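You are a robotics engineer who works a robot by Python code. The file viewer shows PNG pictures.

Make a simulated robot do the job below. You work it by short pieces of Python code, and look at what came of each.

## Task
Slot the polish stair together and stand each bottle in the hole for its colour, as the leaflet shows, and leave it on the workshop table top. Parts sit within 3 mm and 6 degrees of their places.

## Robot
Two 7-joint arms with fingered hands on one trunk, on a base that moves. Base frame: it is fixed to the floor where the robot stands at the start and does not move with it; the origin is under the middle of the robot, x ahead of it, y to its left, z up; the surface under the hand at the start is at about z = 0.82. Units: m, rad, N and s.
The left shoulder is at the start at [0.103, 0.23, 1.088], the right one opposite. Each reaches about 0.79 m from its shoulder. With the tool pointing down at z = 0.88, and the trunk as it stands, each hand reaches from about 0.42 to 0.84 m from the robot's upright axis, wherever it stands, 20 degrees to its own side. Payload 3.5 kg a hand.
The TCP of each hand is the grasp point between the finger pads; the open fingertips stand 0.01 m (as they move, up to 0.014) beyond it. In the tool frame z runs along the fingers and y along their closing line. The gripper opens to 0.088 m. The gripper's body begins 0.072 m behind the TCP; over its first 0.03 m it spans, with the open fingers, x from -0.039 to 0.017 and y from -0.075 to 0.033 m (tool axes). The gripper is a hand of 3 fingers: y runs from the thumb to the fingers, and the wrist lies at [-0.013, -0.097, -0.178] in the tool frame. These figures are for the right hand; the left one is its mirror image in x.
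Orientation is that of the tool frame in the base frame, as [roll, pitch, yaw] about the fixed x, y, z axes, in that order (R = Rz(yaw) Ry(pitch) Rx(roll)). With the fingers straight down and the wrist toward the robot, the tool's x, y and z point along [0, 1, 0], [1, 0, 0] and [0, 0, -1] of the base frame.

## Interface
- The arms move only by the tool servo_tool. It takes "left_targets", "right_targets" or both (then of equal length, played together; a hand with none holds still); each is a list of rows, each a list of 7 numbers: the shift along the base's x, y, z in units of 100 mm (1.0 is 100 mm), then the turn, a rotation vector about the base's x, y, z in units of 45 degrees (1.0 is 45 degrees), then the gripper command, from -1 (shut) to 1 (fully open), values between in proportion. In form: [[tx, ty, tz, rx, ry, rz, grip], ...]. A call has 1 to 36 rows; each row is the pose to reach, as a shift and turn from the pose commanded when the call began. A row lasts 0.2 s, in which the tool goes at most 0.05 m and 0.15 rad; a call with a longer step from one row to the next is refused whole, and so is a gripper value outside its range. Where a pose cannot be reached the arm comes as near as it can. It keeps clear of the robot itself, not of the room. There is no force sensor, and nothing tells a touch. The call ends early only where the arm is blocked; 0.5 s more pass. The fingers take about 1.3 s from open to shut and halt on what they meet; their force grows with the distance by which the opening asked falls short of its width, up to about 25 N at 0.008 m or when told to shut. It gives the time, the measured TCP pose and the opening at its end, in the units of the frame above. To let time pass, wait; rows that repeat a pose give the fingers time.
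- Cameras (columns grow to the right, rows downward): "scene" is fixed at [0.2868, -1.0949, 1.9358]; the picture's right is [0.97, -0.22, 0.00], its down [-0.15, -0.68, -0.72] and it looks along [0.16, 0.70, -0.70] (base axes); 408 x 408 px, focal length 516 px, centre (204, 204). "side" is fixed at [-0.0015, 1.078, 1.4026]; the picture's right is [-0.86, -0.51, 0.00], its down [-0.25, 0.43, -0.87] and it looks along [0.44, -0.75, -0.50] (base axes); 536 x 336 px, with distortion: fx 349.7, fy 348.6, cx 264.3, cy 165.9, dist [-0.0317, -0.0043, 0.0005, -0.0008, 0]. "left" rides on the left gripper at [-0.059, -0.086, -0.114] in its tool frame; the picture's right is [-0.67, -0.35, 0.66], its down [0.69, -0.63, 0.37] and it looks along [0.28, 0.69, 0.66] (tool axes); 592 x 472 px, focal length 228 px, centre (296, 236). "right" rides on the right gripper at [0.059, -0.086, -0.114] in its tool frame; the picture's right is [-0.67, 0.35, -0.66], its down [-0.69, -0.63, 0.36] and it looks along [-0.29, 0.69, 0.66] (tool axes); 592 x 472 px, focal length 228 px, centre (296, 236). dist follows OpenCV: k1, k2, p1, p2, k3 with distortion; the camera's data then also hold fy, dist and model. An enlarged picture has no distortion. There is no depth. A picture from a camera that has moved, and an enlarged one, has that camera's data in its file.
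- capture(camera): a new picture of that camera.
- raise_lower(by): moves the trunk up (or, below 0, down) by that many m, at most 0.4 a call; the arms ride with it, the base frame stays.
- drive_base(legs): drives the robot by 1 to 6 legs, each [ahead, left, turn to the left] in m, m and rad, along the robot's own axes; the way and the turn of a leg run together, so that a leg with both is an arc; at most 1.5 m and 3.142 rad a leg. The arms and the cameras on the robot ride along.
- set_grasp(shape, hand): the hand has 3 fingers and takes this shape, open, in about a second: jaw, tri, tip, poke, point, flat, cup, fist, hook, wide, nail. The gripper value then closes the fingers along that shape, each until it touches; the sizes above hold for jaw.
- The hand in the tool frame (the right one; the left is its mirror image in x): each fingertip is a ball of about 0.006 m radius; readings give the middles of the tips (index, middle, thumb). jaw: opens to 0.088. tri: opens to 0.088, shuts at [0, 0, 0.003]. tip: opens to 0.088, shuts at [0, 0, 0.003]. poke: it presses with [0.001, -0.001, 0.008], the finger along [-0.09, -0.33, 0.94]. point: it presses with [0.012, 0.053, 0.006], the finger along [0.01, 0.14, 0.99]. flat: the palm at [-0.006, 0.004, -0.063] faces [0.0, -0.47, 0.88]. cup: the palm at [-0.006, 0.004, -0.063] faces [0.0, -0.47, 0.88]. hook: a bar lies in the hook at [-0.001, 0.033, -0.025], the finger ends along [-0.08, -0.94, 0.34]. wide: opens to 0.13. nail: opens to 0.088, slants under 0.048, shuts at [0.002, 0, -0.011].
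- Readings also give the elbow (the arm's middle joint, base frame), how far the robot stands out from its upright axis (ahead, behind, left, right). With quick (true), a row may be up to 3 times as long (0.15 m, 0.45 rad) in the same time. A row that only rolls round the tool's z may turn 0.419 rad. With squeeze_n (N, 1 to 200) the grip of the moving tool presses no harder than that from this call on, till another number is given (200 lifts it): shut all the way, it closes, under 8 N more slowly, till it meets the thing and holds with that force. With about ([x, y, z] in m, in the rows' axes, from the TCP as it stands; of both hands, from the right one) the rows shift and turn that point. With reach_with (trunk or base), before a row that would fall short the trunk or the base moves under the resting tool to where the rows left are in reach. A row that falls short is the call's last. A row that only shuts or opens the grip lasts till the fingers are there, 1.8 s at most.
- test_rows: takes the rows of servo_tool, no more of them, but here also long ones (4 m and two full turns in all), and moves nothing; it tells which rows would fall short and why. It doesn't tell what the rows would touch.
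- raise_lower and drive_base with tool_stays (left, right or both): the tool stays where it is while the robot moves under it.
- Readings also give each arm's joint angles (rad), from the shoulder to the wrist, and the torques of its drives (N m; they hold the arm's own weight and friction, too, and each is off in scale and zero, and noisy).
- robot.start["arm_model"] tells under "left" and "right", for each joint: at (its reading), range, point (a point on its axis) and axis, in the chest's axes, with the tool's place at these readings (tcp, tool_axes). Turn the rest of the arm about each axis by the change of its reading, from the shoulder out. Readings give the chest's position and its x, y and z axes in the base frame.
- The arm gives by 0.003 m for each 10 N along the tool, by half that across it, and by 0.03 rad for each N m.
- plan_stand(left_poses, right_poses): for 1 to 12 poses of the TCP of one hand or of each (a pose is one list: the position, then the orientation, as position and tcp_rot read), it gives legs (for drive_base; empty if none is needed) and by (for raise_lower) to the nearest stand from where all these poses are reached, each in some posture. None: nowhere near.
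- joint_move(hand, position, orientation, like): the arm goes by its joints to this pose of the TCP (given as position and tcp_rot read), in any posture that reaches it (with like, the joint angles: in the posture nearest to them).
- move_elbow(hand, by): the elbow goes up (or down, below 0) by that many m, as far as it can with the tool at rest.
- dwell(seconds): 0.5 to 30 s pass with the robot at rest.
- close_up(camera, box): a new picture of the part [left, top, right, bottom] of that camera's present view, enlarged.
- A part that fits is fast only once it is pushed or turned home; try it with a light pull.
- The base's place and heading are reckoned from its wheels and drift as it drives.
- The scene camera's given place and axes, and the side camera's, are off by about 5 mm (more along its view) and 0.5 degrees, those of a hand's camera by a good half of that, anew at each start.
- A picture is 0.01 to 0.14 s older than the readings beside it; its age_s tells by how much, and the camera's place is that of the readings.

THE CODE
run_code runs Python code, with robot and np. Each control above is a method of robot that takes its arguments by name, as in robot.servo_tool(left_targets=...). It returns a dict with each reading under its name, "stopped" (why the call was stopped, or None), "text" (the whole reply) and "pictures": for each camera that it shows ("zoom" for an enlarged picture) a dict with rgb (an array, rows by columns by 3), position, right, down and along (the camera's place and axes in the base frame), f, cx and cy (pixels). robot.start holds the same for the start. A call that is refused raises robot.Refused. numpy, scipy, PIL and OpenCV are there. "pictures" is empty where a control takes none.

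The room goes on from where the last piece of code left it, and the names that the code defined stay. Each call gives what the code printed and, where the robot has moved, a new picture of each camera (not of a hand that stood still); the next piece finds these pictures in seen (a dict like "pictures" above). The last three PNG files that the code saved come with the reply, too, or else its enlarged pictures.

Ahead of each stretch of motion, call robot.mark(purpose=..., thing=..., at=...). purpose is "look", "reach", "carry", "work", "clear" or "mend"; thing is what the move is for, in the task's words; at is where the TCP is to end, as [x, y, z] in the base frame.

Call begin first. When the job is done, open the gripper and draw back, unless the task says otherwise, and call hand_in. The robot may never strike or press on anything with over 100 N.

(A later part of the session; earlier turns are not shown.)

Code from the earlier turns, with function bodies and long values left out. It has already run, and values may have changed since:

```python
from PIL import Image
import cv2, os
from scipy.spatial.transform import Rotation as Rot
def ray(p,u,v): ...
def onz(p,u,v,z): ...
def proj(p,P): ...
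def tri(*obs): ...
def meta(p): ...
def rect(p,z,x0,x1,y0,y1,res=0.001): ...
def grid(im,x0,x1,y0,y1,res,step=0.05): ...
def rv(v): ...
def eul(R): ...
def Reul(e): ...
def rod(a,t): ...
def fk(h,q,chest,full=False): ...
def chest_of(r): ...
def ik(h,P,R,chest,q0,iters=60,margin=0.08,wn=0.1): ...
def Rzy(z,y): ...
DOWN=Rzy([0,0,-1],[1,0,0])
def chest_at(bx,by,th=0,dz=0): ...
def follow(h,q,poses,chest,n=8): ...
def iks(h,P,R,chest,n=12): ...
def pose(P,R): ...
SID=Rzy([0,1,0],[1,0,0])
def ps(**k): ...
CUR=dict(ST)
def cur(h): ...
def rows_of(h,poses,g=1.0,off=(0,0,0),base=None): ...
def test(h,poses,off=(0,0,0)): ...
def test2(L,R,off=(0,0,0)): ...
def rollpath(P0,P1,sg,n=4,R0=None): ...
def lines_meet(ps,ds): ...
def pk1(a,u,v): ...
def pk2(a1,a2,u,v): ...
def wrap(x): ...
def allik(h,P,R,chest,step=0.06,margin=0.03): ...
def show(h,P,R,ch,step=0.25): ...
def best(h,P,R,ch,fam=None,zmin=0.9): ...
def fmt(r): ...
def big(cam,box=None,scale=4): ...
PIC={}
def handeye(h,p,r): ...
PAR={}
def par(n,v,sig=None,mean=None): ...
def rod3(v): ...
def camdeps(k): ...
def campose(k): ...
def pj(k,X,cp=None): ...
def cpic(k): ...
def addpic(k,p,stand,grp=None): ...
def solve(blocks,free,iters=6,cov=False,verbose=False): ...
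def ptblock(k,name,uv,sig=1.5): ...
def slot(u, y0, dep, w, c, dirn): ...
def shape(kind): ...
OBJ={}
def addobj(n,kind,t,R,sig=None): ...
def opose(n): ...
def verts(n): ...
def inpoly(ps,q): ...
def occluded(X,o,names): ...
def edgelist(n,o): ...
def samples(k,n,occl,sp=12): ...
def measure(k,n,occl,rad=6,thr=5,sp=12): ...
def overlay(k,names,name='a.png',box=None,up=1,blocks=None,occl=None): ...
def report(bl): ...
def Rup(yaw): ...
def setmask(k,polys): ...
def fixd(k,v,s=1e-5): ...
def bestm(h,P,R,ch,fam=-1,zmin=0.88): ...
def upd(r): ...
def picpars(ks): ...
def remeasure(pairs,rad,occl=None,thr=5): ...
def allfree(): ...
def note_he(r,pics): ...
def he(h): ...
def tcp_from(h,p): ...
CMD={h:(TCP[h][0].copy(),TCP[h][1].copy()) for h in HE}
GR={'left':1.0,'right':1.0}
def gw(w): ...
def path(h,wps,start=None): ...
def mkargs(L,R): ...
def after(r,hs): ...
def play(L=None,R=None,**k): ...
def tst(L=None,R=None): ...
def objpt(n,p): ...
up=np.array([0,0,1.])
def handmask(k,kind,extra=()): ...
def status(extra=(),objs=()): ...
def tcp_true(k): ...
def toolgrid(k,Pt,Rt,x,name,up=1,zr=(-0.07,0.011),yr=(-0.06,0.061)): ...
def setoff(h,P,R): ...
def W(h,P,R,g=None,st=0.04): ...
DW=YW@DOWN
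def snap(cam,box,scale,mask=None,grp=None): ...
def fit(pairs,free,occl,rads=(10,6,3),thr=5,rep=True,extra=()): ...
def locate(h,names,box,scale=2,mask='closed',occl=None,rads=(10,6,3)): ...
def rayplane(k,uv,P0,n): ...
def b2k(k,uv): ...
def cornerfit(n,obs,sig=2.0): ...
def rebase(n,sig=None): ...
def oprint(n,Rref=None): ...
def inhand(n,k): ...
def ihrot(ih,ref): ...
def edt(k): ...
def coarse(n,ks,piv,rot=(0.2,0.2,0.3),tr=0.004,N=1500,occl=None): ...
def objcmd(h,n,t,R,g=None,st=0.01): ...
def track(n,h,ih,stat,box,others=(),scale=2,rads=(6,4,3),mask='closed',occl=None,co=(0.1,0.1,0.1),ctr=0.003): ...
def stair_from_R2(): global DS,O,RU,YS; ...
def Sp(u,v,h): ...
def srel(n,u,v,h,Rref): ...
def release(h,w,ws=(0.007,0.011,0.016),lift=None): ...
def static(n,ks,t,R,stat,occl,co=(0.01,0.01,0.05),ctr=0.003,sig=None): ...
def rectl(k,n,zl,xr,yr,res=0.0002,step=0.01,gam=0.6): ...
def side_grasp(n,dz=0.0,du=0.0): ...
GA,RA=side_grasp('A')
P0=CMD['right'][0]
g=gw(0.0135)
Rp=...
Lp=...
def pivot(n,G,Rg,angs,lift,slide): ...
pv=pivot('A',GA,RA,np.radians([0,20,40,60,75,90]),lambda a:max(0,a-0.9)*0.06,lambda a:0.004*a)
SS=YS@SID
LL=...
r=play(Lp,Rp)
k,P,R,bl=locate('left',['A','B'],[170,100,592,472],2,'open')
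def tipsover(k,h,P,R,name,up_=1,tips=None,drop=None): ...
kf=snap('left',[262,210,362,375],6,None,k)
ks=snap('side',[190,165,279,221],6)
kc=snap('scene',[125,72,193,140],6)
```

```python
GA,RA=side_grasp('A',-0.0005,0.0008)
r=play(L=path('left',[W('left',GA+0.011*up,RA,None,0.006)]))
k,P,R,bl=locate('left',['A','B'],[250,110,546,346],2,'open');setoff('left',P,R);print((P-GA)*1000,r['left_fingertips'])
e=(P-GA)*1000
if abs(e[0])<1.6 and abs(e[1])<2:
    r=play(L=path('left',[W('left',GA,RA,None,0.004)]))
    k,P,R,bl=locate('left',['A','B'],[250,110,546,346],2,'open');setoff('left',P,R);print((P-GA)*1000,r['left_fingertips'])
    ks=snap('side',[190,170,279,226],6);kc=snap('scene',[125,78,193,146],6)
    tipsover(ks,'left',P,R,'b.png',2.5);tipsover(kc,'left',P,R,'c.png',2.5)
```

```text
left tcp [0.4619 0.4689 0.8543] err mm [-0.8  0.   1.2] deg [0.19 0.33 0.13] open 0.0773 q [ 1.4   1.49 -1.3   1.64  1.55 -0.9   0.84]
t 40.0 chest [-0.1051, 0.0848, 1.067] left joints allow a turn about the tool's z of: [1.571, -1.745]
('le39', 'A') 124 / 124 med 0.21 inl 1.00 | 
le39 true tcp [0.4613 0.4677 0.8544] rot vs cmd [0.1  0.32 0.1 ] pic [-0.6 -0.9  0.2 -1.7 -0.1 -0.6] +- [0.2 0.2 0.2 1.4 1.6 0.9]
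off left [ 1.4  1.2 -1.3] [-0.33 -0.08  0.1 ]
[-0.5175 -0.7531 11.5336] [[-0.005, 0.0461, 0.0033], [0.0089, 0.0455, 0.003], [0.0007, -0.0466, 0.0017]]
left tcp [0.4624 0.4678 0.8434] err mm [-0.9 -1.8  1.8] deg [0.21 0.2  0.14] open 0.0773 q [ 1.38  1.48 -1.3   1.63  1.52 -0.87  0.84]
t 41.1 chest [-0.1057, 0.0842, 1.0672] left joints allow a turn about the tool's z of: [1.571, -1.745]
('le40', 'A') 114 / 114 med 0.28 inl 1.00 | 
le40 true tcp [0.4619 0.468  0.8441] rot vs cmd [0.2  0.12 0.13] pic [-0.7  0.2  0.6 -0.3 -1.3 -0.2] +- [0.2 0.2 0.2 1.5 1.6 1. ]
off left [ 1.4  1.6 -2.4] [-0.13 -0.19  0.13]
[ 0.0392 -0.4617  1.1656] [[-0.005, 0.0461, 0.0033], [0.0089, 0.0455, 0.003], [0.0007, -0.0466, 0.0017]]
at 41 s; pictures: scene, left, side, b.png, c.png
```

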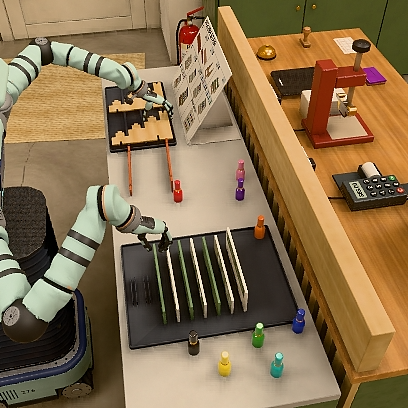

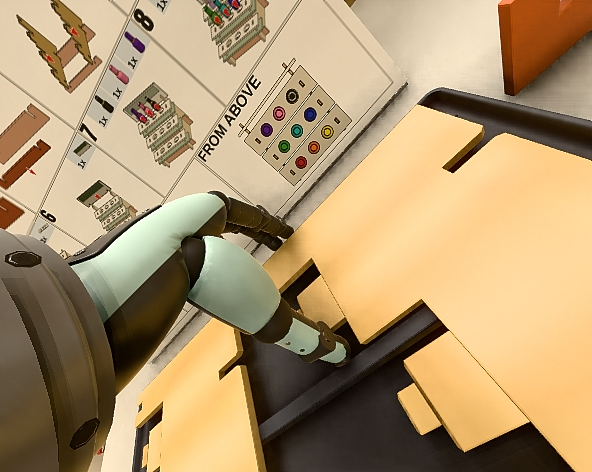

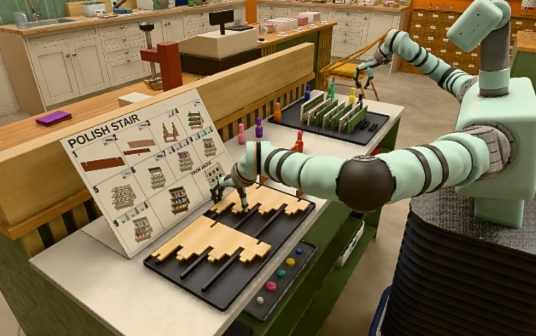

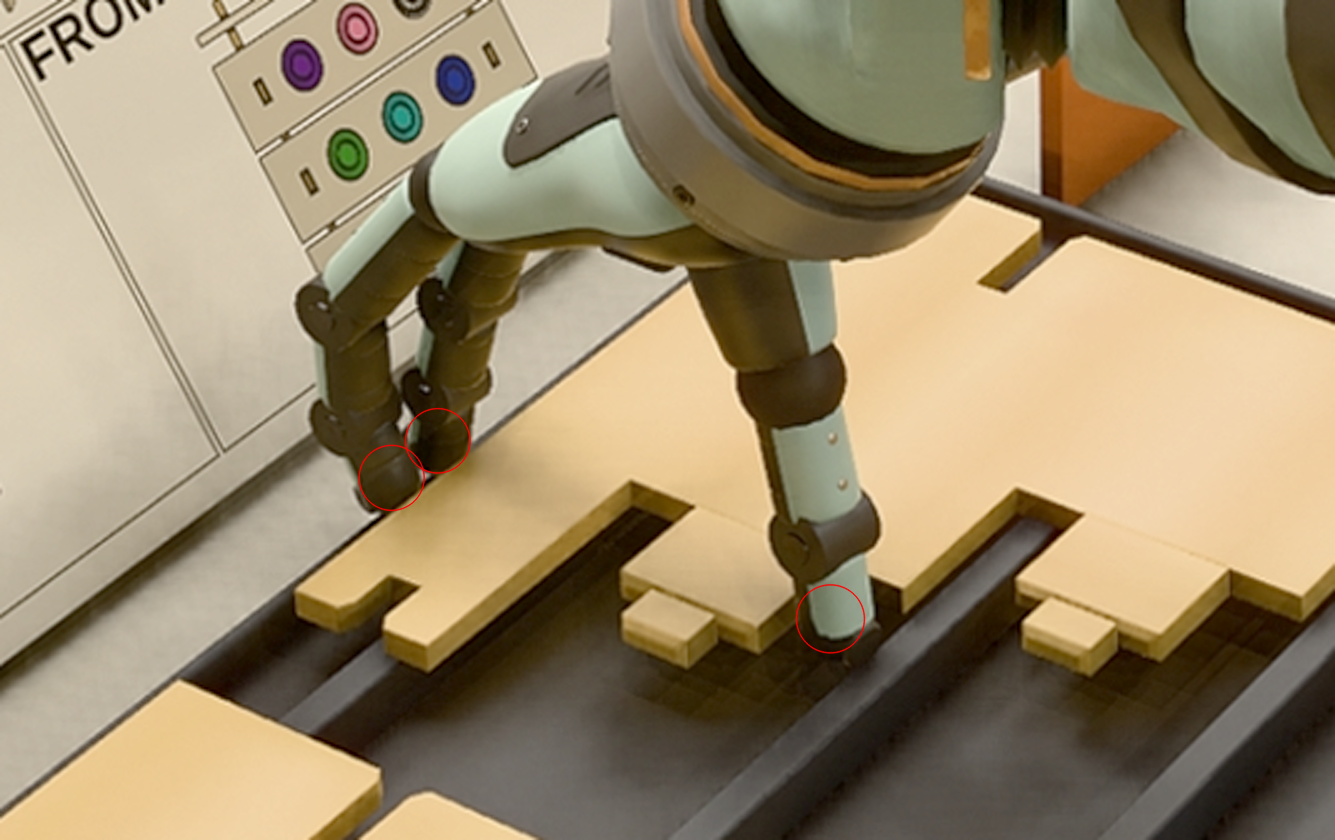

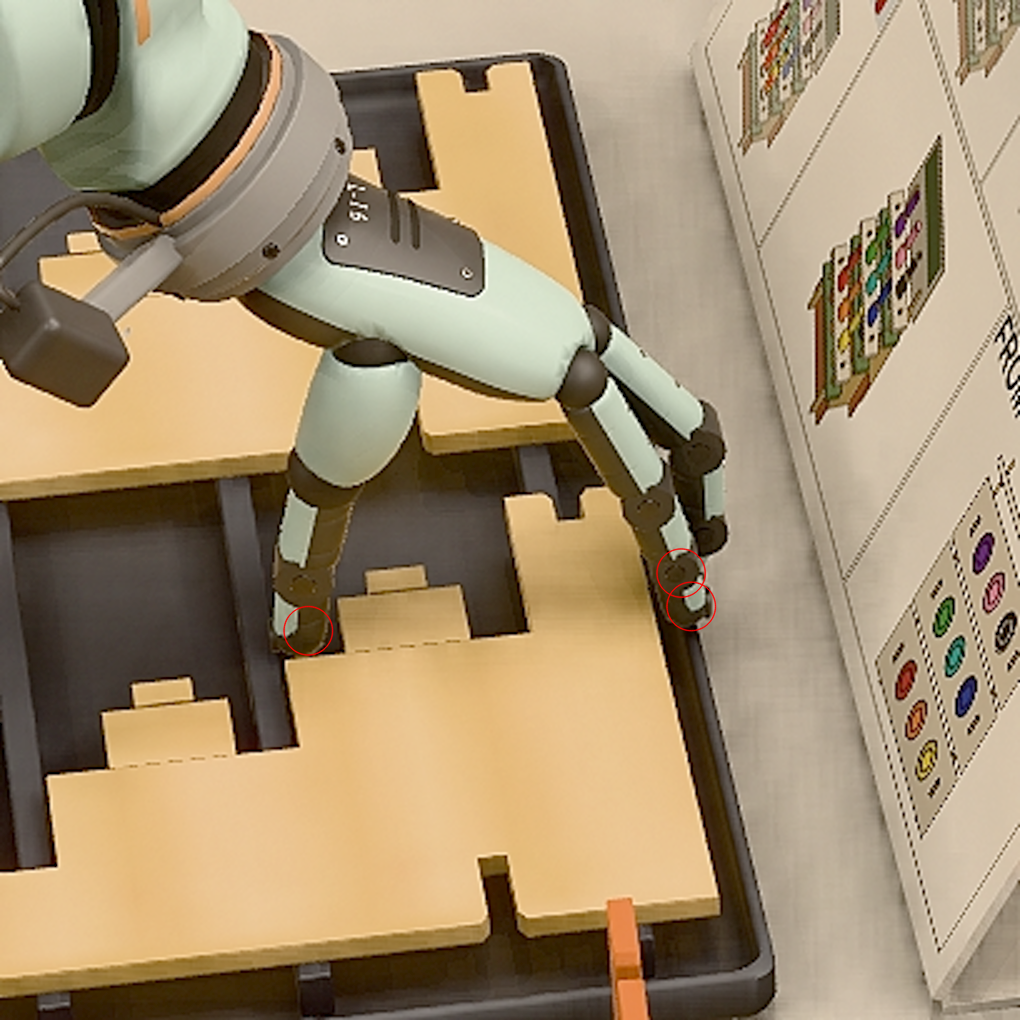

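```python
GA,RA=side_grasp('A',-0.001,0.0005)
w=W('left',GA,RA)
r=play(L=[(w[0],w[1],GR['left']),(w[0],w[1],-1)],squeeze_n=14);print(r['left_fingertips'])
addobj('SL','side',*opose('A'));OBJ['SL']['Rref']=opose('A')[1]
k=snap('left',[250,60,592,472],2,'open');ks=snap('side',[190,170,320,240],6);kc=snap('scene',[105,95,180,160],6)
bl,C=fit([(k,'B'),(k,'R2'),(k,'SL'),(ks,'SL'),(kc,'SL')],['o_SL','pic_'+k],['SL','B','R2'],(10,6,3));oprint('SL');print((opose('SL')[0]-opose('A')[0])*1000)
P,R=tcp_true(k);print((P-GA)*1000);t_,R_=opose('SL');print('tips in part frame',[(R_.T@(R@np.array(tp)+P-t_)*1000).round(1) for tp in r['left_fingertips']])
tipsover(ks,'left',P,R,'b.png',2);tipsover(kc,'left',P,R,'c.png',2.5)
```

```text
left tcp [0.4613 0.4694 0.8427] err mm [-1.7 -0.6  2.7] deg [-0.17  0.77  0.33] open 0.0687 q [ 1.38  1.48 -1.3   1.62  1.56 -0.87  0.82]
t 41.9 chest [-0.1058, 0.0835, 1.0656] left joints allow a turn about the tool's z of: [1.571, -1.745]
[[-0.0051, 0.0387, 0.003], [0.0088, 0.0391, 0.003], [-0.0002, -0.0457, 0.002]]
('le43', 'B') 10 / 10 med 0.73 inl 1.00 | ('le43', 'R2') 16 / 16 med 0.50 inl 0.94 | ('le43', 'SL') 117 / 167 med 0.79 inl 0.62 | ('si44', 'SL') 139 / 181 med 1.01 inl 0.60 | ('sc45', 'SL') 140 / 143 med 0.40 inl 0.85 | 
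SL t [0.2813 0.348  0.8396] rot [ 1.92 -0.38  1.35]
[-2.1563 -3.4372 -0.9971]
[-1.7373  0.9066  0.966 ]
tips in part frame [array([214.8, 118.8,  -4.6]), array([215.4, 132.7,  -5.2]), array([130.5, 125.3,  -2.5])]
at 42 s; pictures: scene, left, side, b.png, c.png
```

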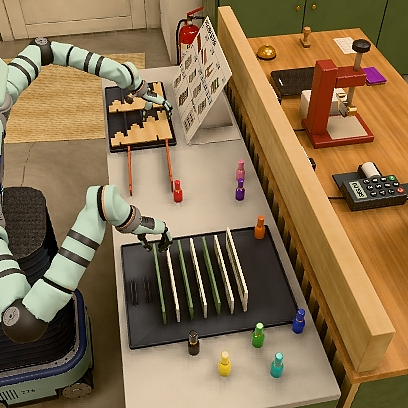

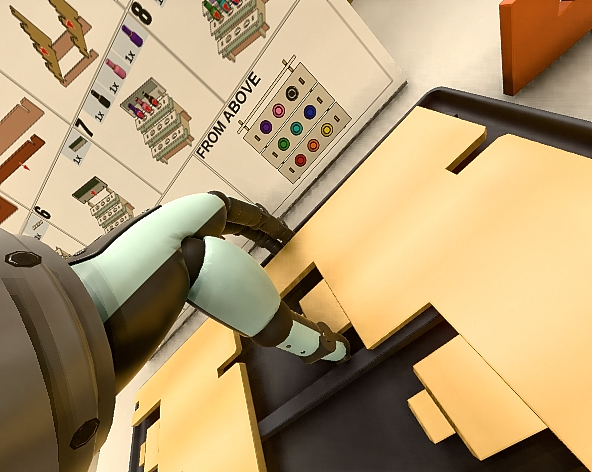

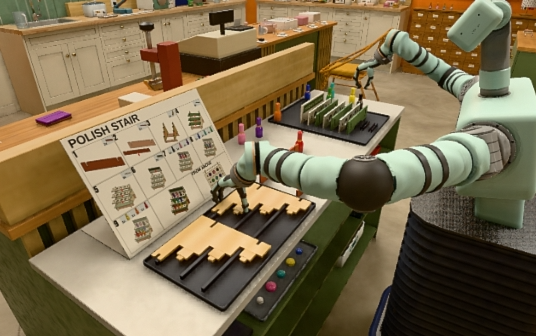

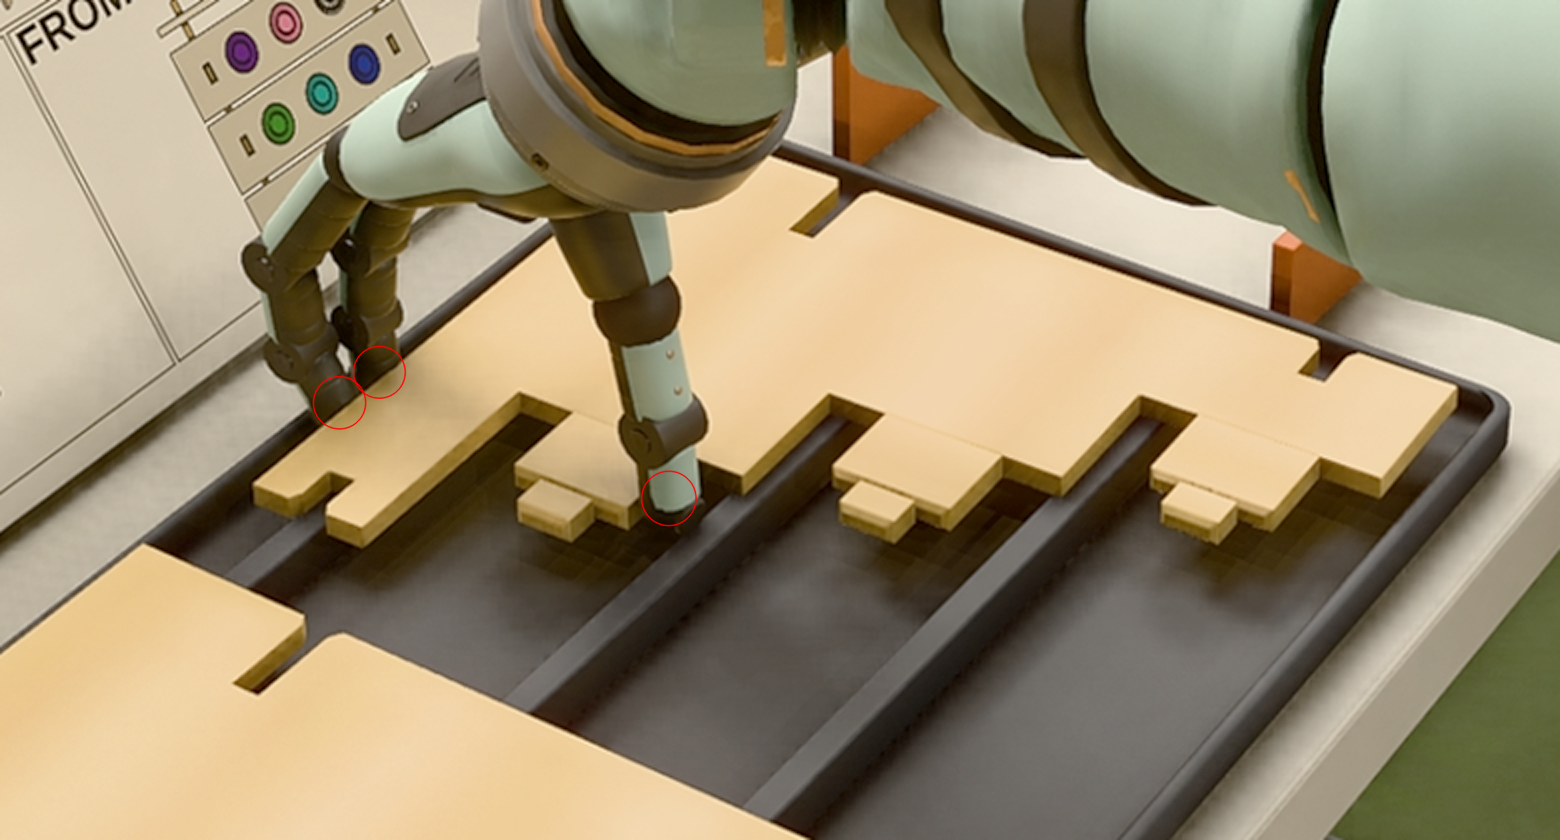

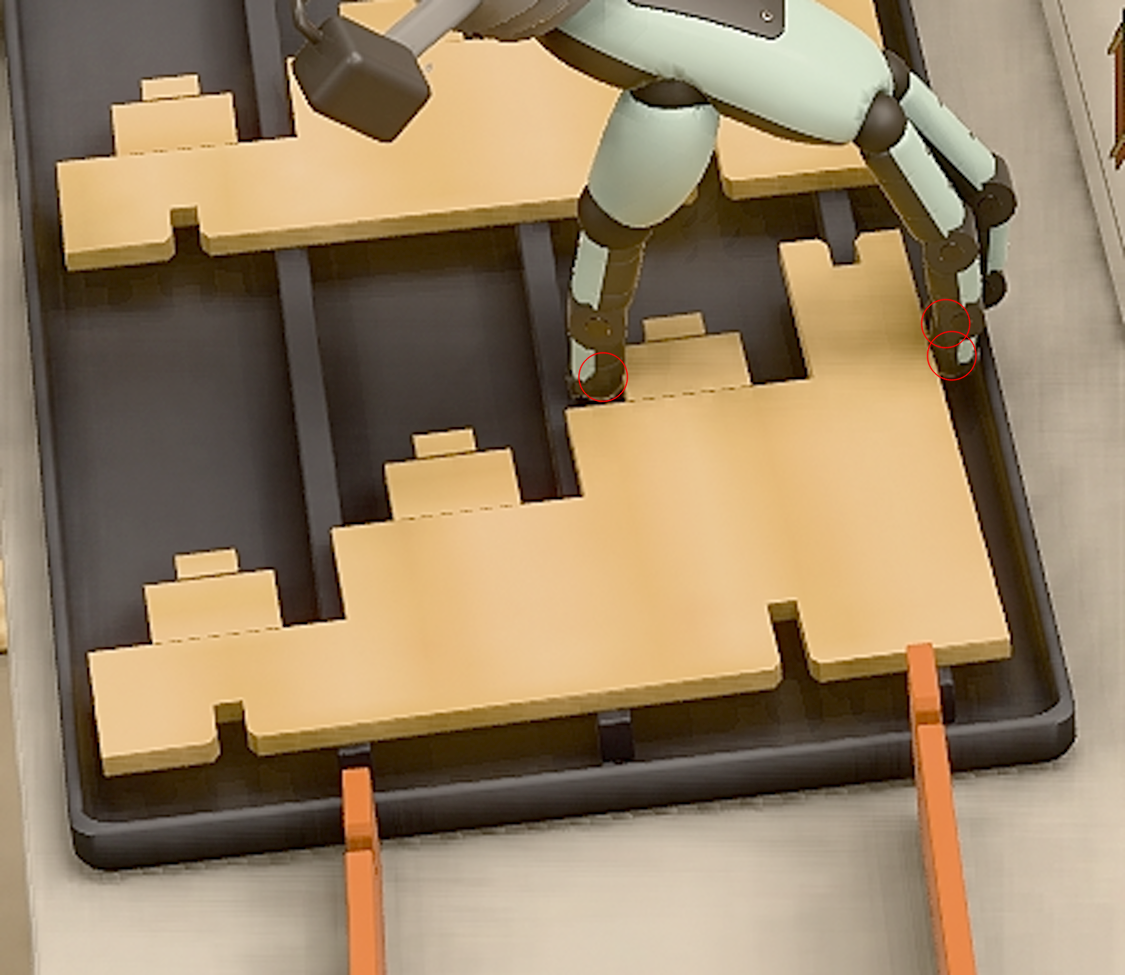

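```python
OBJ['SL']['t0'],OBJ['SL']['R0']=opose('A');par('o_SL',np.zeros(6),[0.02]*3+[0.3]*3)
coarse('SL',[k,ks,kc],P,(0.04,0.04,0.04),0.005,1200)
bl,C=fit([(k,'B'),(k,'R2'),(k,'SL'),(ks,'SL'),(kc,'SL')],['o_SL','pic_'+k],['SL','B','R2'],(6,4,3));oprint('SL');print((opose('SL')[0]-opose('A')[0])*1000,PAR['pic_'+k]*1000)
def tips_in(n,k,h):
    P,R=tcp_true(k);t_,R_=opose(n);print('tips in part frame',[(R_.T@(R@np.array(tp)+P-t_)*1000).round(1) for tp in CUR[h+'_fingertips']])
tips_in('SL',k,'left')
overlay(k,['SL'],'a.png',box=[0,0,900,900]);overlay(ks,['SL'],'b.png',up=2);overlay(kc,['SL'],'c.png',up=2)
```

```text
coarse [-5.1  0.9  0.2] [ 0.1 -0.1  1.6] 0.29
('le43', 'B') 9 / 9 med 0.48 inl 1.00 | ('le43', 'R2') 16 / 16 med 0.43 inl 1.00 | ('le43', 'SL') 169 / 169 med 0.22 inl 1.00 | ('si44', 'SL') 176 / 184 med 0.20 inl 0.96 | ('sc45', 'SL') 140 / 140 med 0.25 inl 0.97 | 
SL t [0.2816 0.3475 0.8406] rot [0.12 0.05 1.52]
[-1.8429 -3.9355 -0.0305] [-0.5427 -0.374   0.5636 -1.5172 -0.9852 -1.095 ]
tips in part frame [array([215.9, 118.1,  -0.5]), array([216.6, 132. ,  -0.6]), array([131.6, 125. ,   1.1])]
at 42 s; pictures: a.png, b.png, c.png
```

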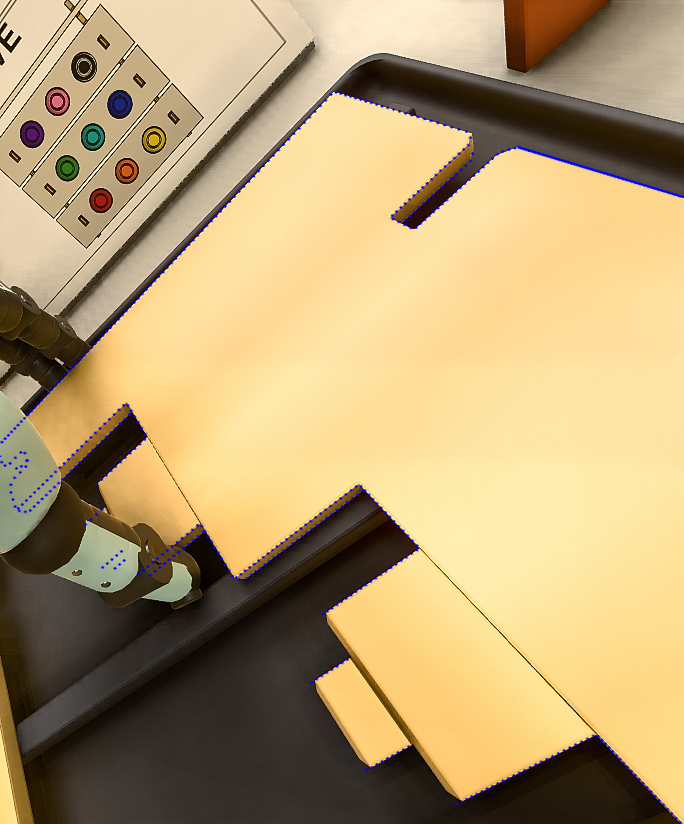

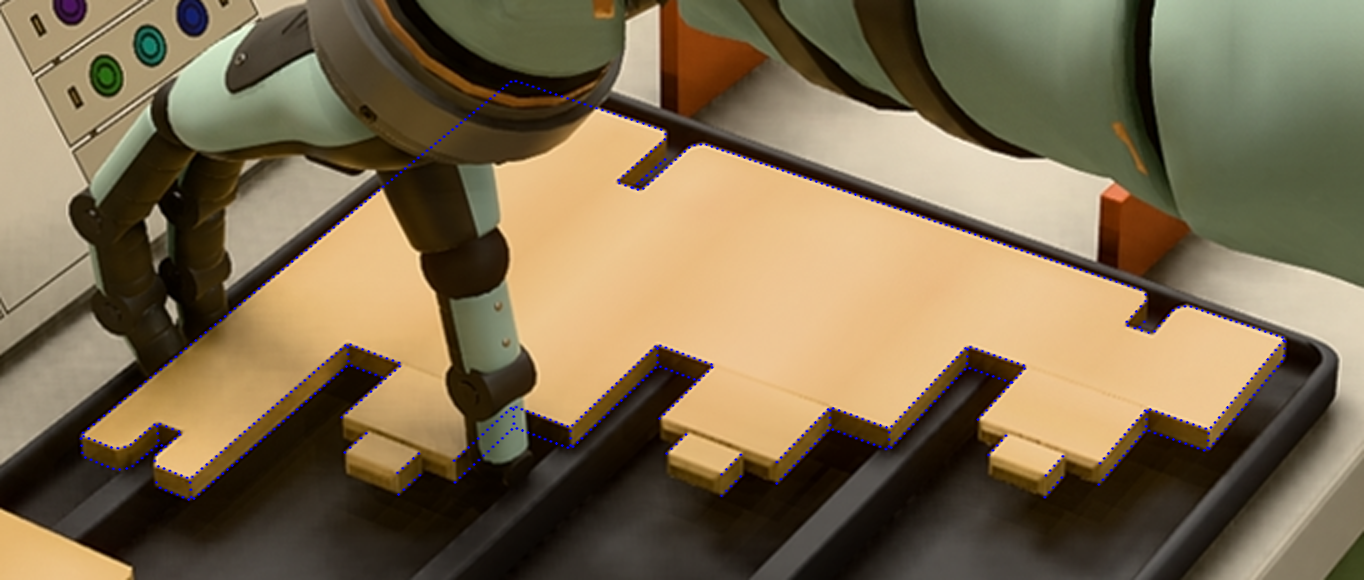

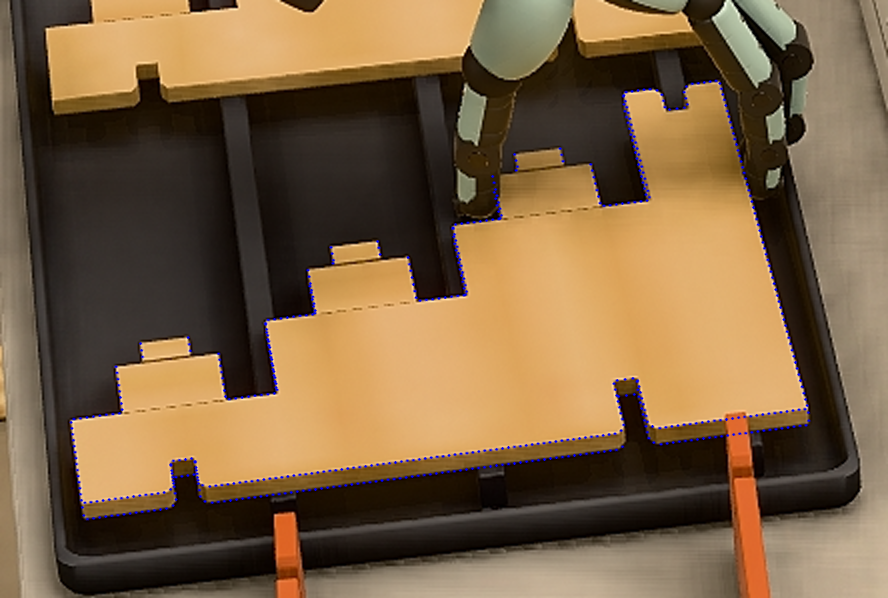

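```python
ihS=inhand('SL',k);setoff('left',*tcp_true(k))
robot.mark(purpose='carry',thing='first side',at=[float(x) for x in Sp(0.1725,0.082,0.1245)])
angs=np.radians([3,8,14,20,26,32,37,40])
pv=pivot('SL',CMD['left'][0],CMD['left'][1],angs,lambda a:0.0012*min(1,a/0.1),lambda a:0.008*a)
PIV=(opose('SL'),CMD['left'])
r=play(L=[(p,R,-1) for p,R in pv]);print(r['left_fingertips'])
k,ks_,ih=track('SL','left',ihS,[],[250,60,592,472],[('side',[190,150,320,230],6),('scene',[105,95,180,160],6)],mask='open',co=(0.08,0.04,0.04),occl=['SL'])
print(ihrot(ih,ihS[1]));tips_in('SL',k,'left')
overlay(k,['SL'],'a.png',box=[0,0,900,900]);overlay(ks_[0],['SL'],'b.png',up=2);overlay(ks_[1],['SL'],'c.png',up=2)
```

```text
off left [ 2.   1.3 -3.3] [-0.7   0.29  0.27]
left tcp [0.4631 0.4447 0.9195] err mm [ 0.6  0.2 -1.7] deg [-0.05  0.22 -0.03] open 0.0694 q [ 1.65  1.3  -1.4   1.81  1.31 -1.73  1.25]
t 44.5 chest [-0.1038, 0.0847, 1.0675] left joints allow a turn about the tool's z of: [2.269, -1.047]
[[-0.0047, 0.0373, 0.0039], [0.0085, 0.0393, 0.0038], [-0.0003, -0.044, 0.0023]]
coarse [0.4 0.2 1.4] [-1.2  0.2  0.1] 0.38
('le46', 'SL') 165 / 165 med 0.18 inl 0.99 | ('si47', 'SL') 146 / 152 med 0.44 inl 0.82 | ('sc48', 'SL') 158 / 170 med 0.27 inl 0.77 | 
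SL t [0.2837 0.3543 0.8402] rot [38.99 -1.3   0.83]
inhand [-128.  -173.7    2.3] pic [-0.4 -0.6  0.8 -0.6 -0.6 -0.9]
[ 0.18 -1.29  0.08]
tips in part frame [array([213.7, 118.5,  -1.1]), array([216. , 131.7,  -0.9]), array([132.6, 124.7,   0.9])]
at 45 s; pictures: scene, left, side, a.png, b.png, c.png
```

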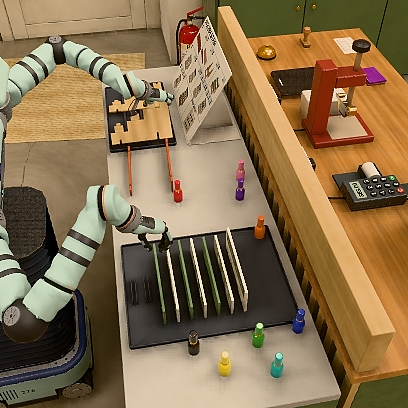

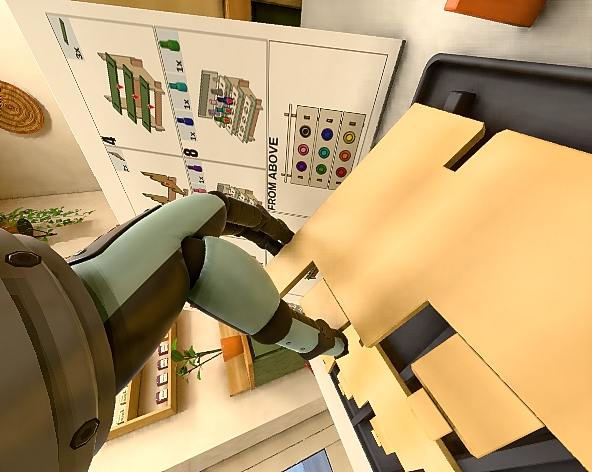

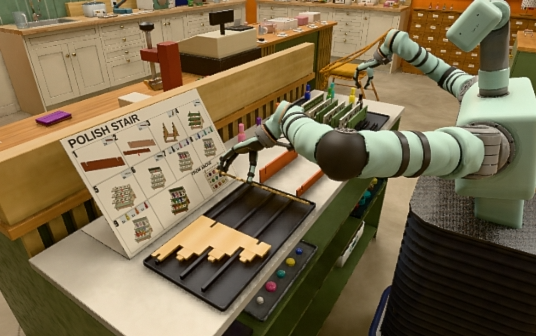

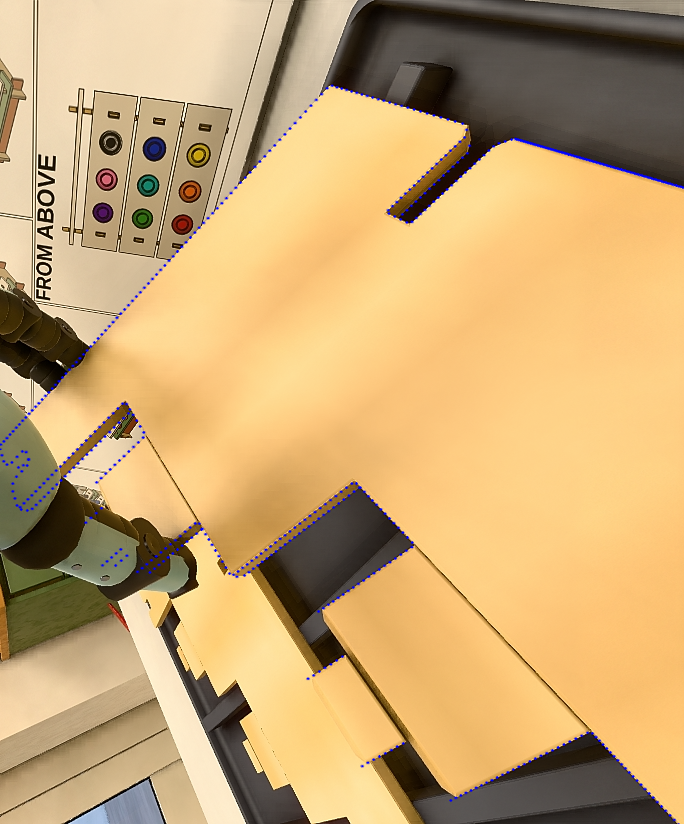

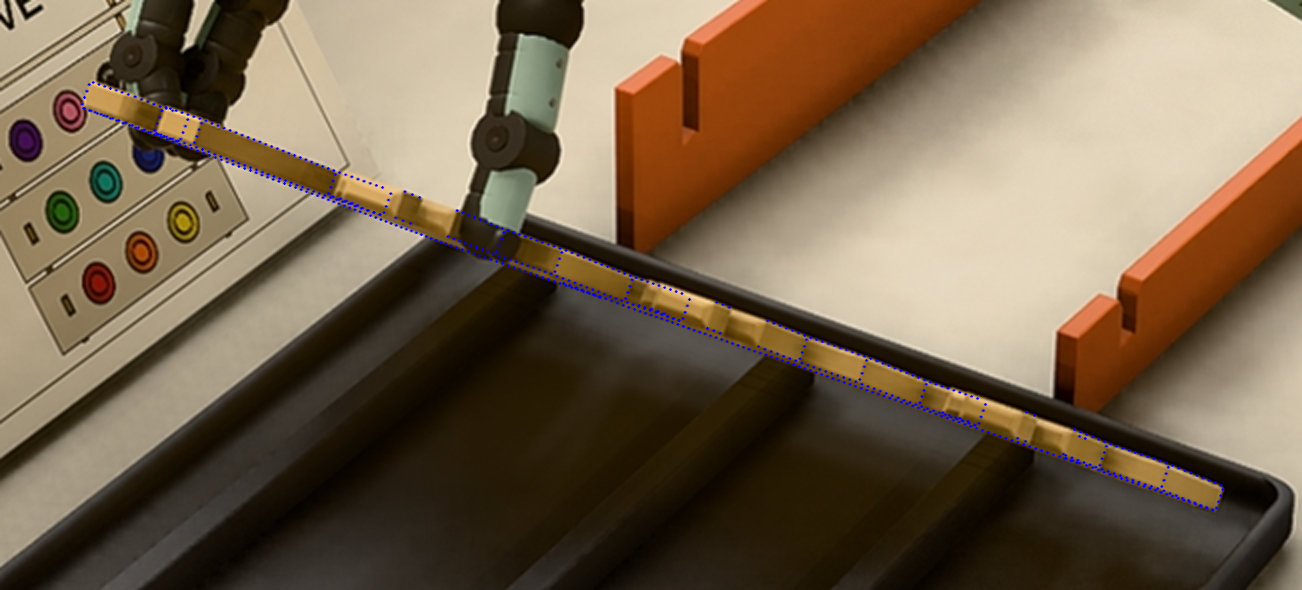

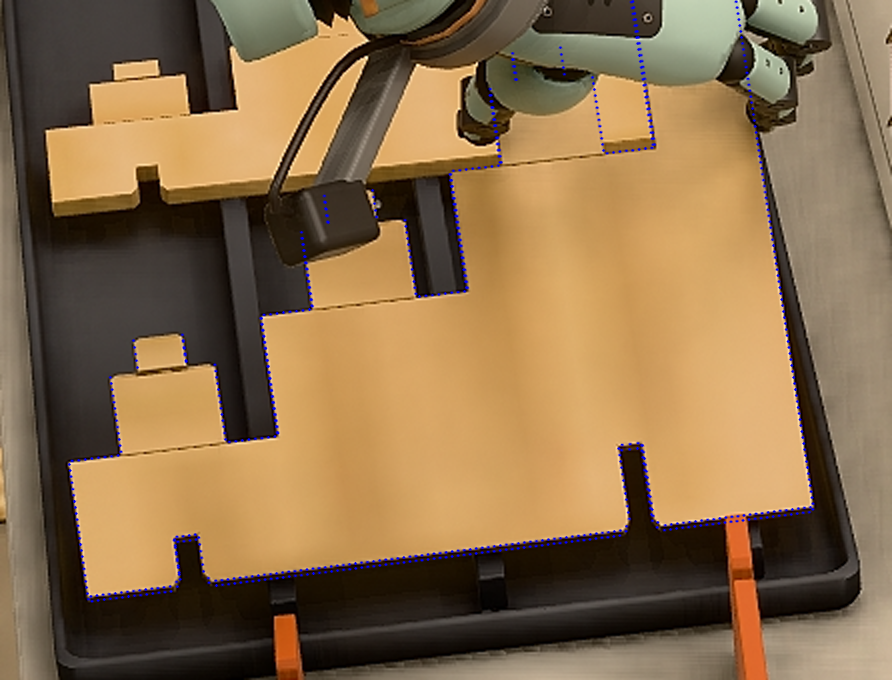

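```python
RSD=YS@rv([np.pi/2,0,0]);OBJ['SL']['Rref']=RSD
t0,R0=opose('SL');wps=[]
for a,lift,dy in [(50,0.001,0.001),(60,0.004,0.002),(70,0.012,0.002),(80,0.028,0.0),(88,0.048,-0.004)]:
    s=(a-39)/(90-39);Ra=rv(Rot.from_matrix(RSD@R0.T).as_rotvec()*s)@R0
    wps.append(objcmd('left','SL',t0+np.array([0.01*s*s,dy,lift]),Ra,-1,0.03))
wps+=[objcmd('left','SL',Sp(0,0.085+0.025,0.066),RSD,-1,0.018),objcmd('left','SL',Sp(0,0.085,0.064),RSD,-1,0.012),objcmd('left','SL',Sp(0,0.085,0.058),RSD,-1,0.006)]
Lp=path('left',wps);print(len(Lp),tst(Lp))
r=play(L=Lp);print(r['left_fingertips'])
OCC=['SL','R1','R2']
k,ks_,ih=track('SL','left',ih,['R1','R2'],[250,20,592,472],[('side',[215,125,335,215],6),('scene',[105,105,185,200],6)],mask='open',co=(0.06,0.04,0.04),occl=OCC)
print(ihrot(ih,ihS[1]));tips_in('SL',k,'left');srel('SL',0,0.085,0,RSD)
overlay(k,OCC,'a.png',box=[0,0,900,900]);overlay(ks_[0],OCC,'b.png',up=2);overlay(ks_[1],OCC,'c.png',up=2)
```

```text
16 every row is in reach
left tcp [0.4811 0.2806 1.0051] err mm [ 1.3 -0.9  1.9] deg [0.03 0.09 0.05] open 0.0686 q [ 2.08  0.58 -1.95  1.53  1.66 -2.54  1.59]
t 48.3 chest [-0.105, 0.0828, 1.0678] left joints allow a turn about the tool's z of: [1.745, -0.873]
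[[-0.0047, 0.0373, 0.0039], [0.0082, 0.0381, 0.0032], [-0.0003, -0.044, 0.0023]]
coarse [-0.3  0.  -1.5] [ 1.6  0.3 -0.2] 0.42
('le49', 'R2') 46 / 46 med 0.19 inl 0.91 | ('le49', 'SL') 169 / 169 med 0.59 inl 0.91 | ('si50', 'SL') 148 / 155 med 0.38 inl 0.95 | ('sc51', 'SL') 89 / 128 med 0.43 inl 0.88 | 
SL t [0.3041 0.3042 0.8795] rot [ 1.72  0.06 -0.24]
inhand [-128.  -174.4    6.6] pic [-1.3  0.1 -1.2 -3.7  2.7 -1.2]
[0.09 0.53 0.24]
tips in part frame [array([214.1, 119.1,  -1.1]), array([215.2, 132. ,  -0.6]), array([132.9, 125.1,   0.9])]
SL stair err mm [-0.84  3.32 59.25] deg [ 1.71  0.22 -0.24]
at 48 s; pictures: scene, left, side, a.png, b.png, c.png
```

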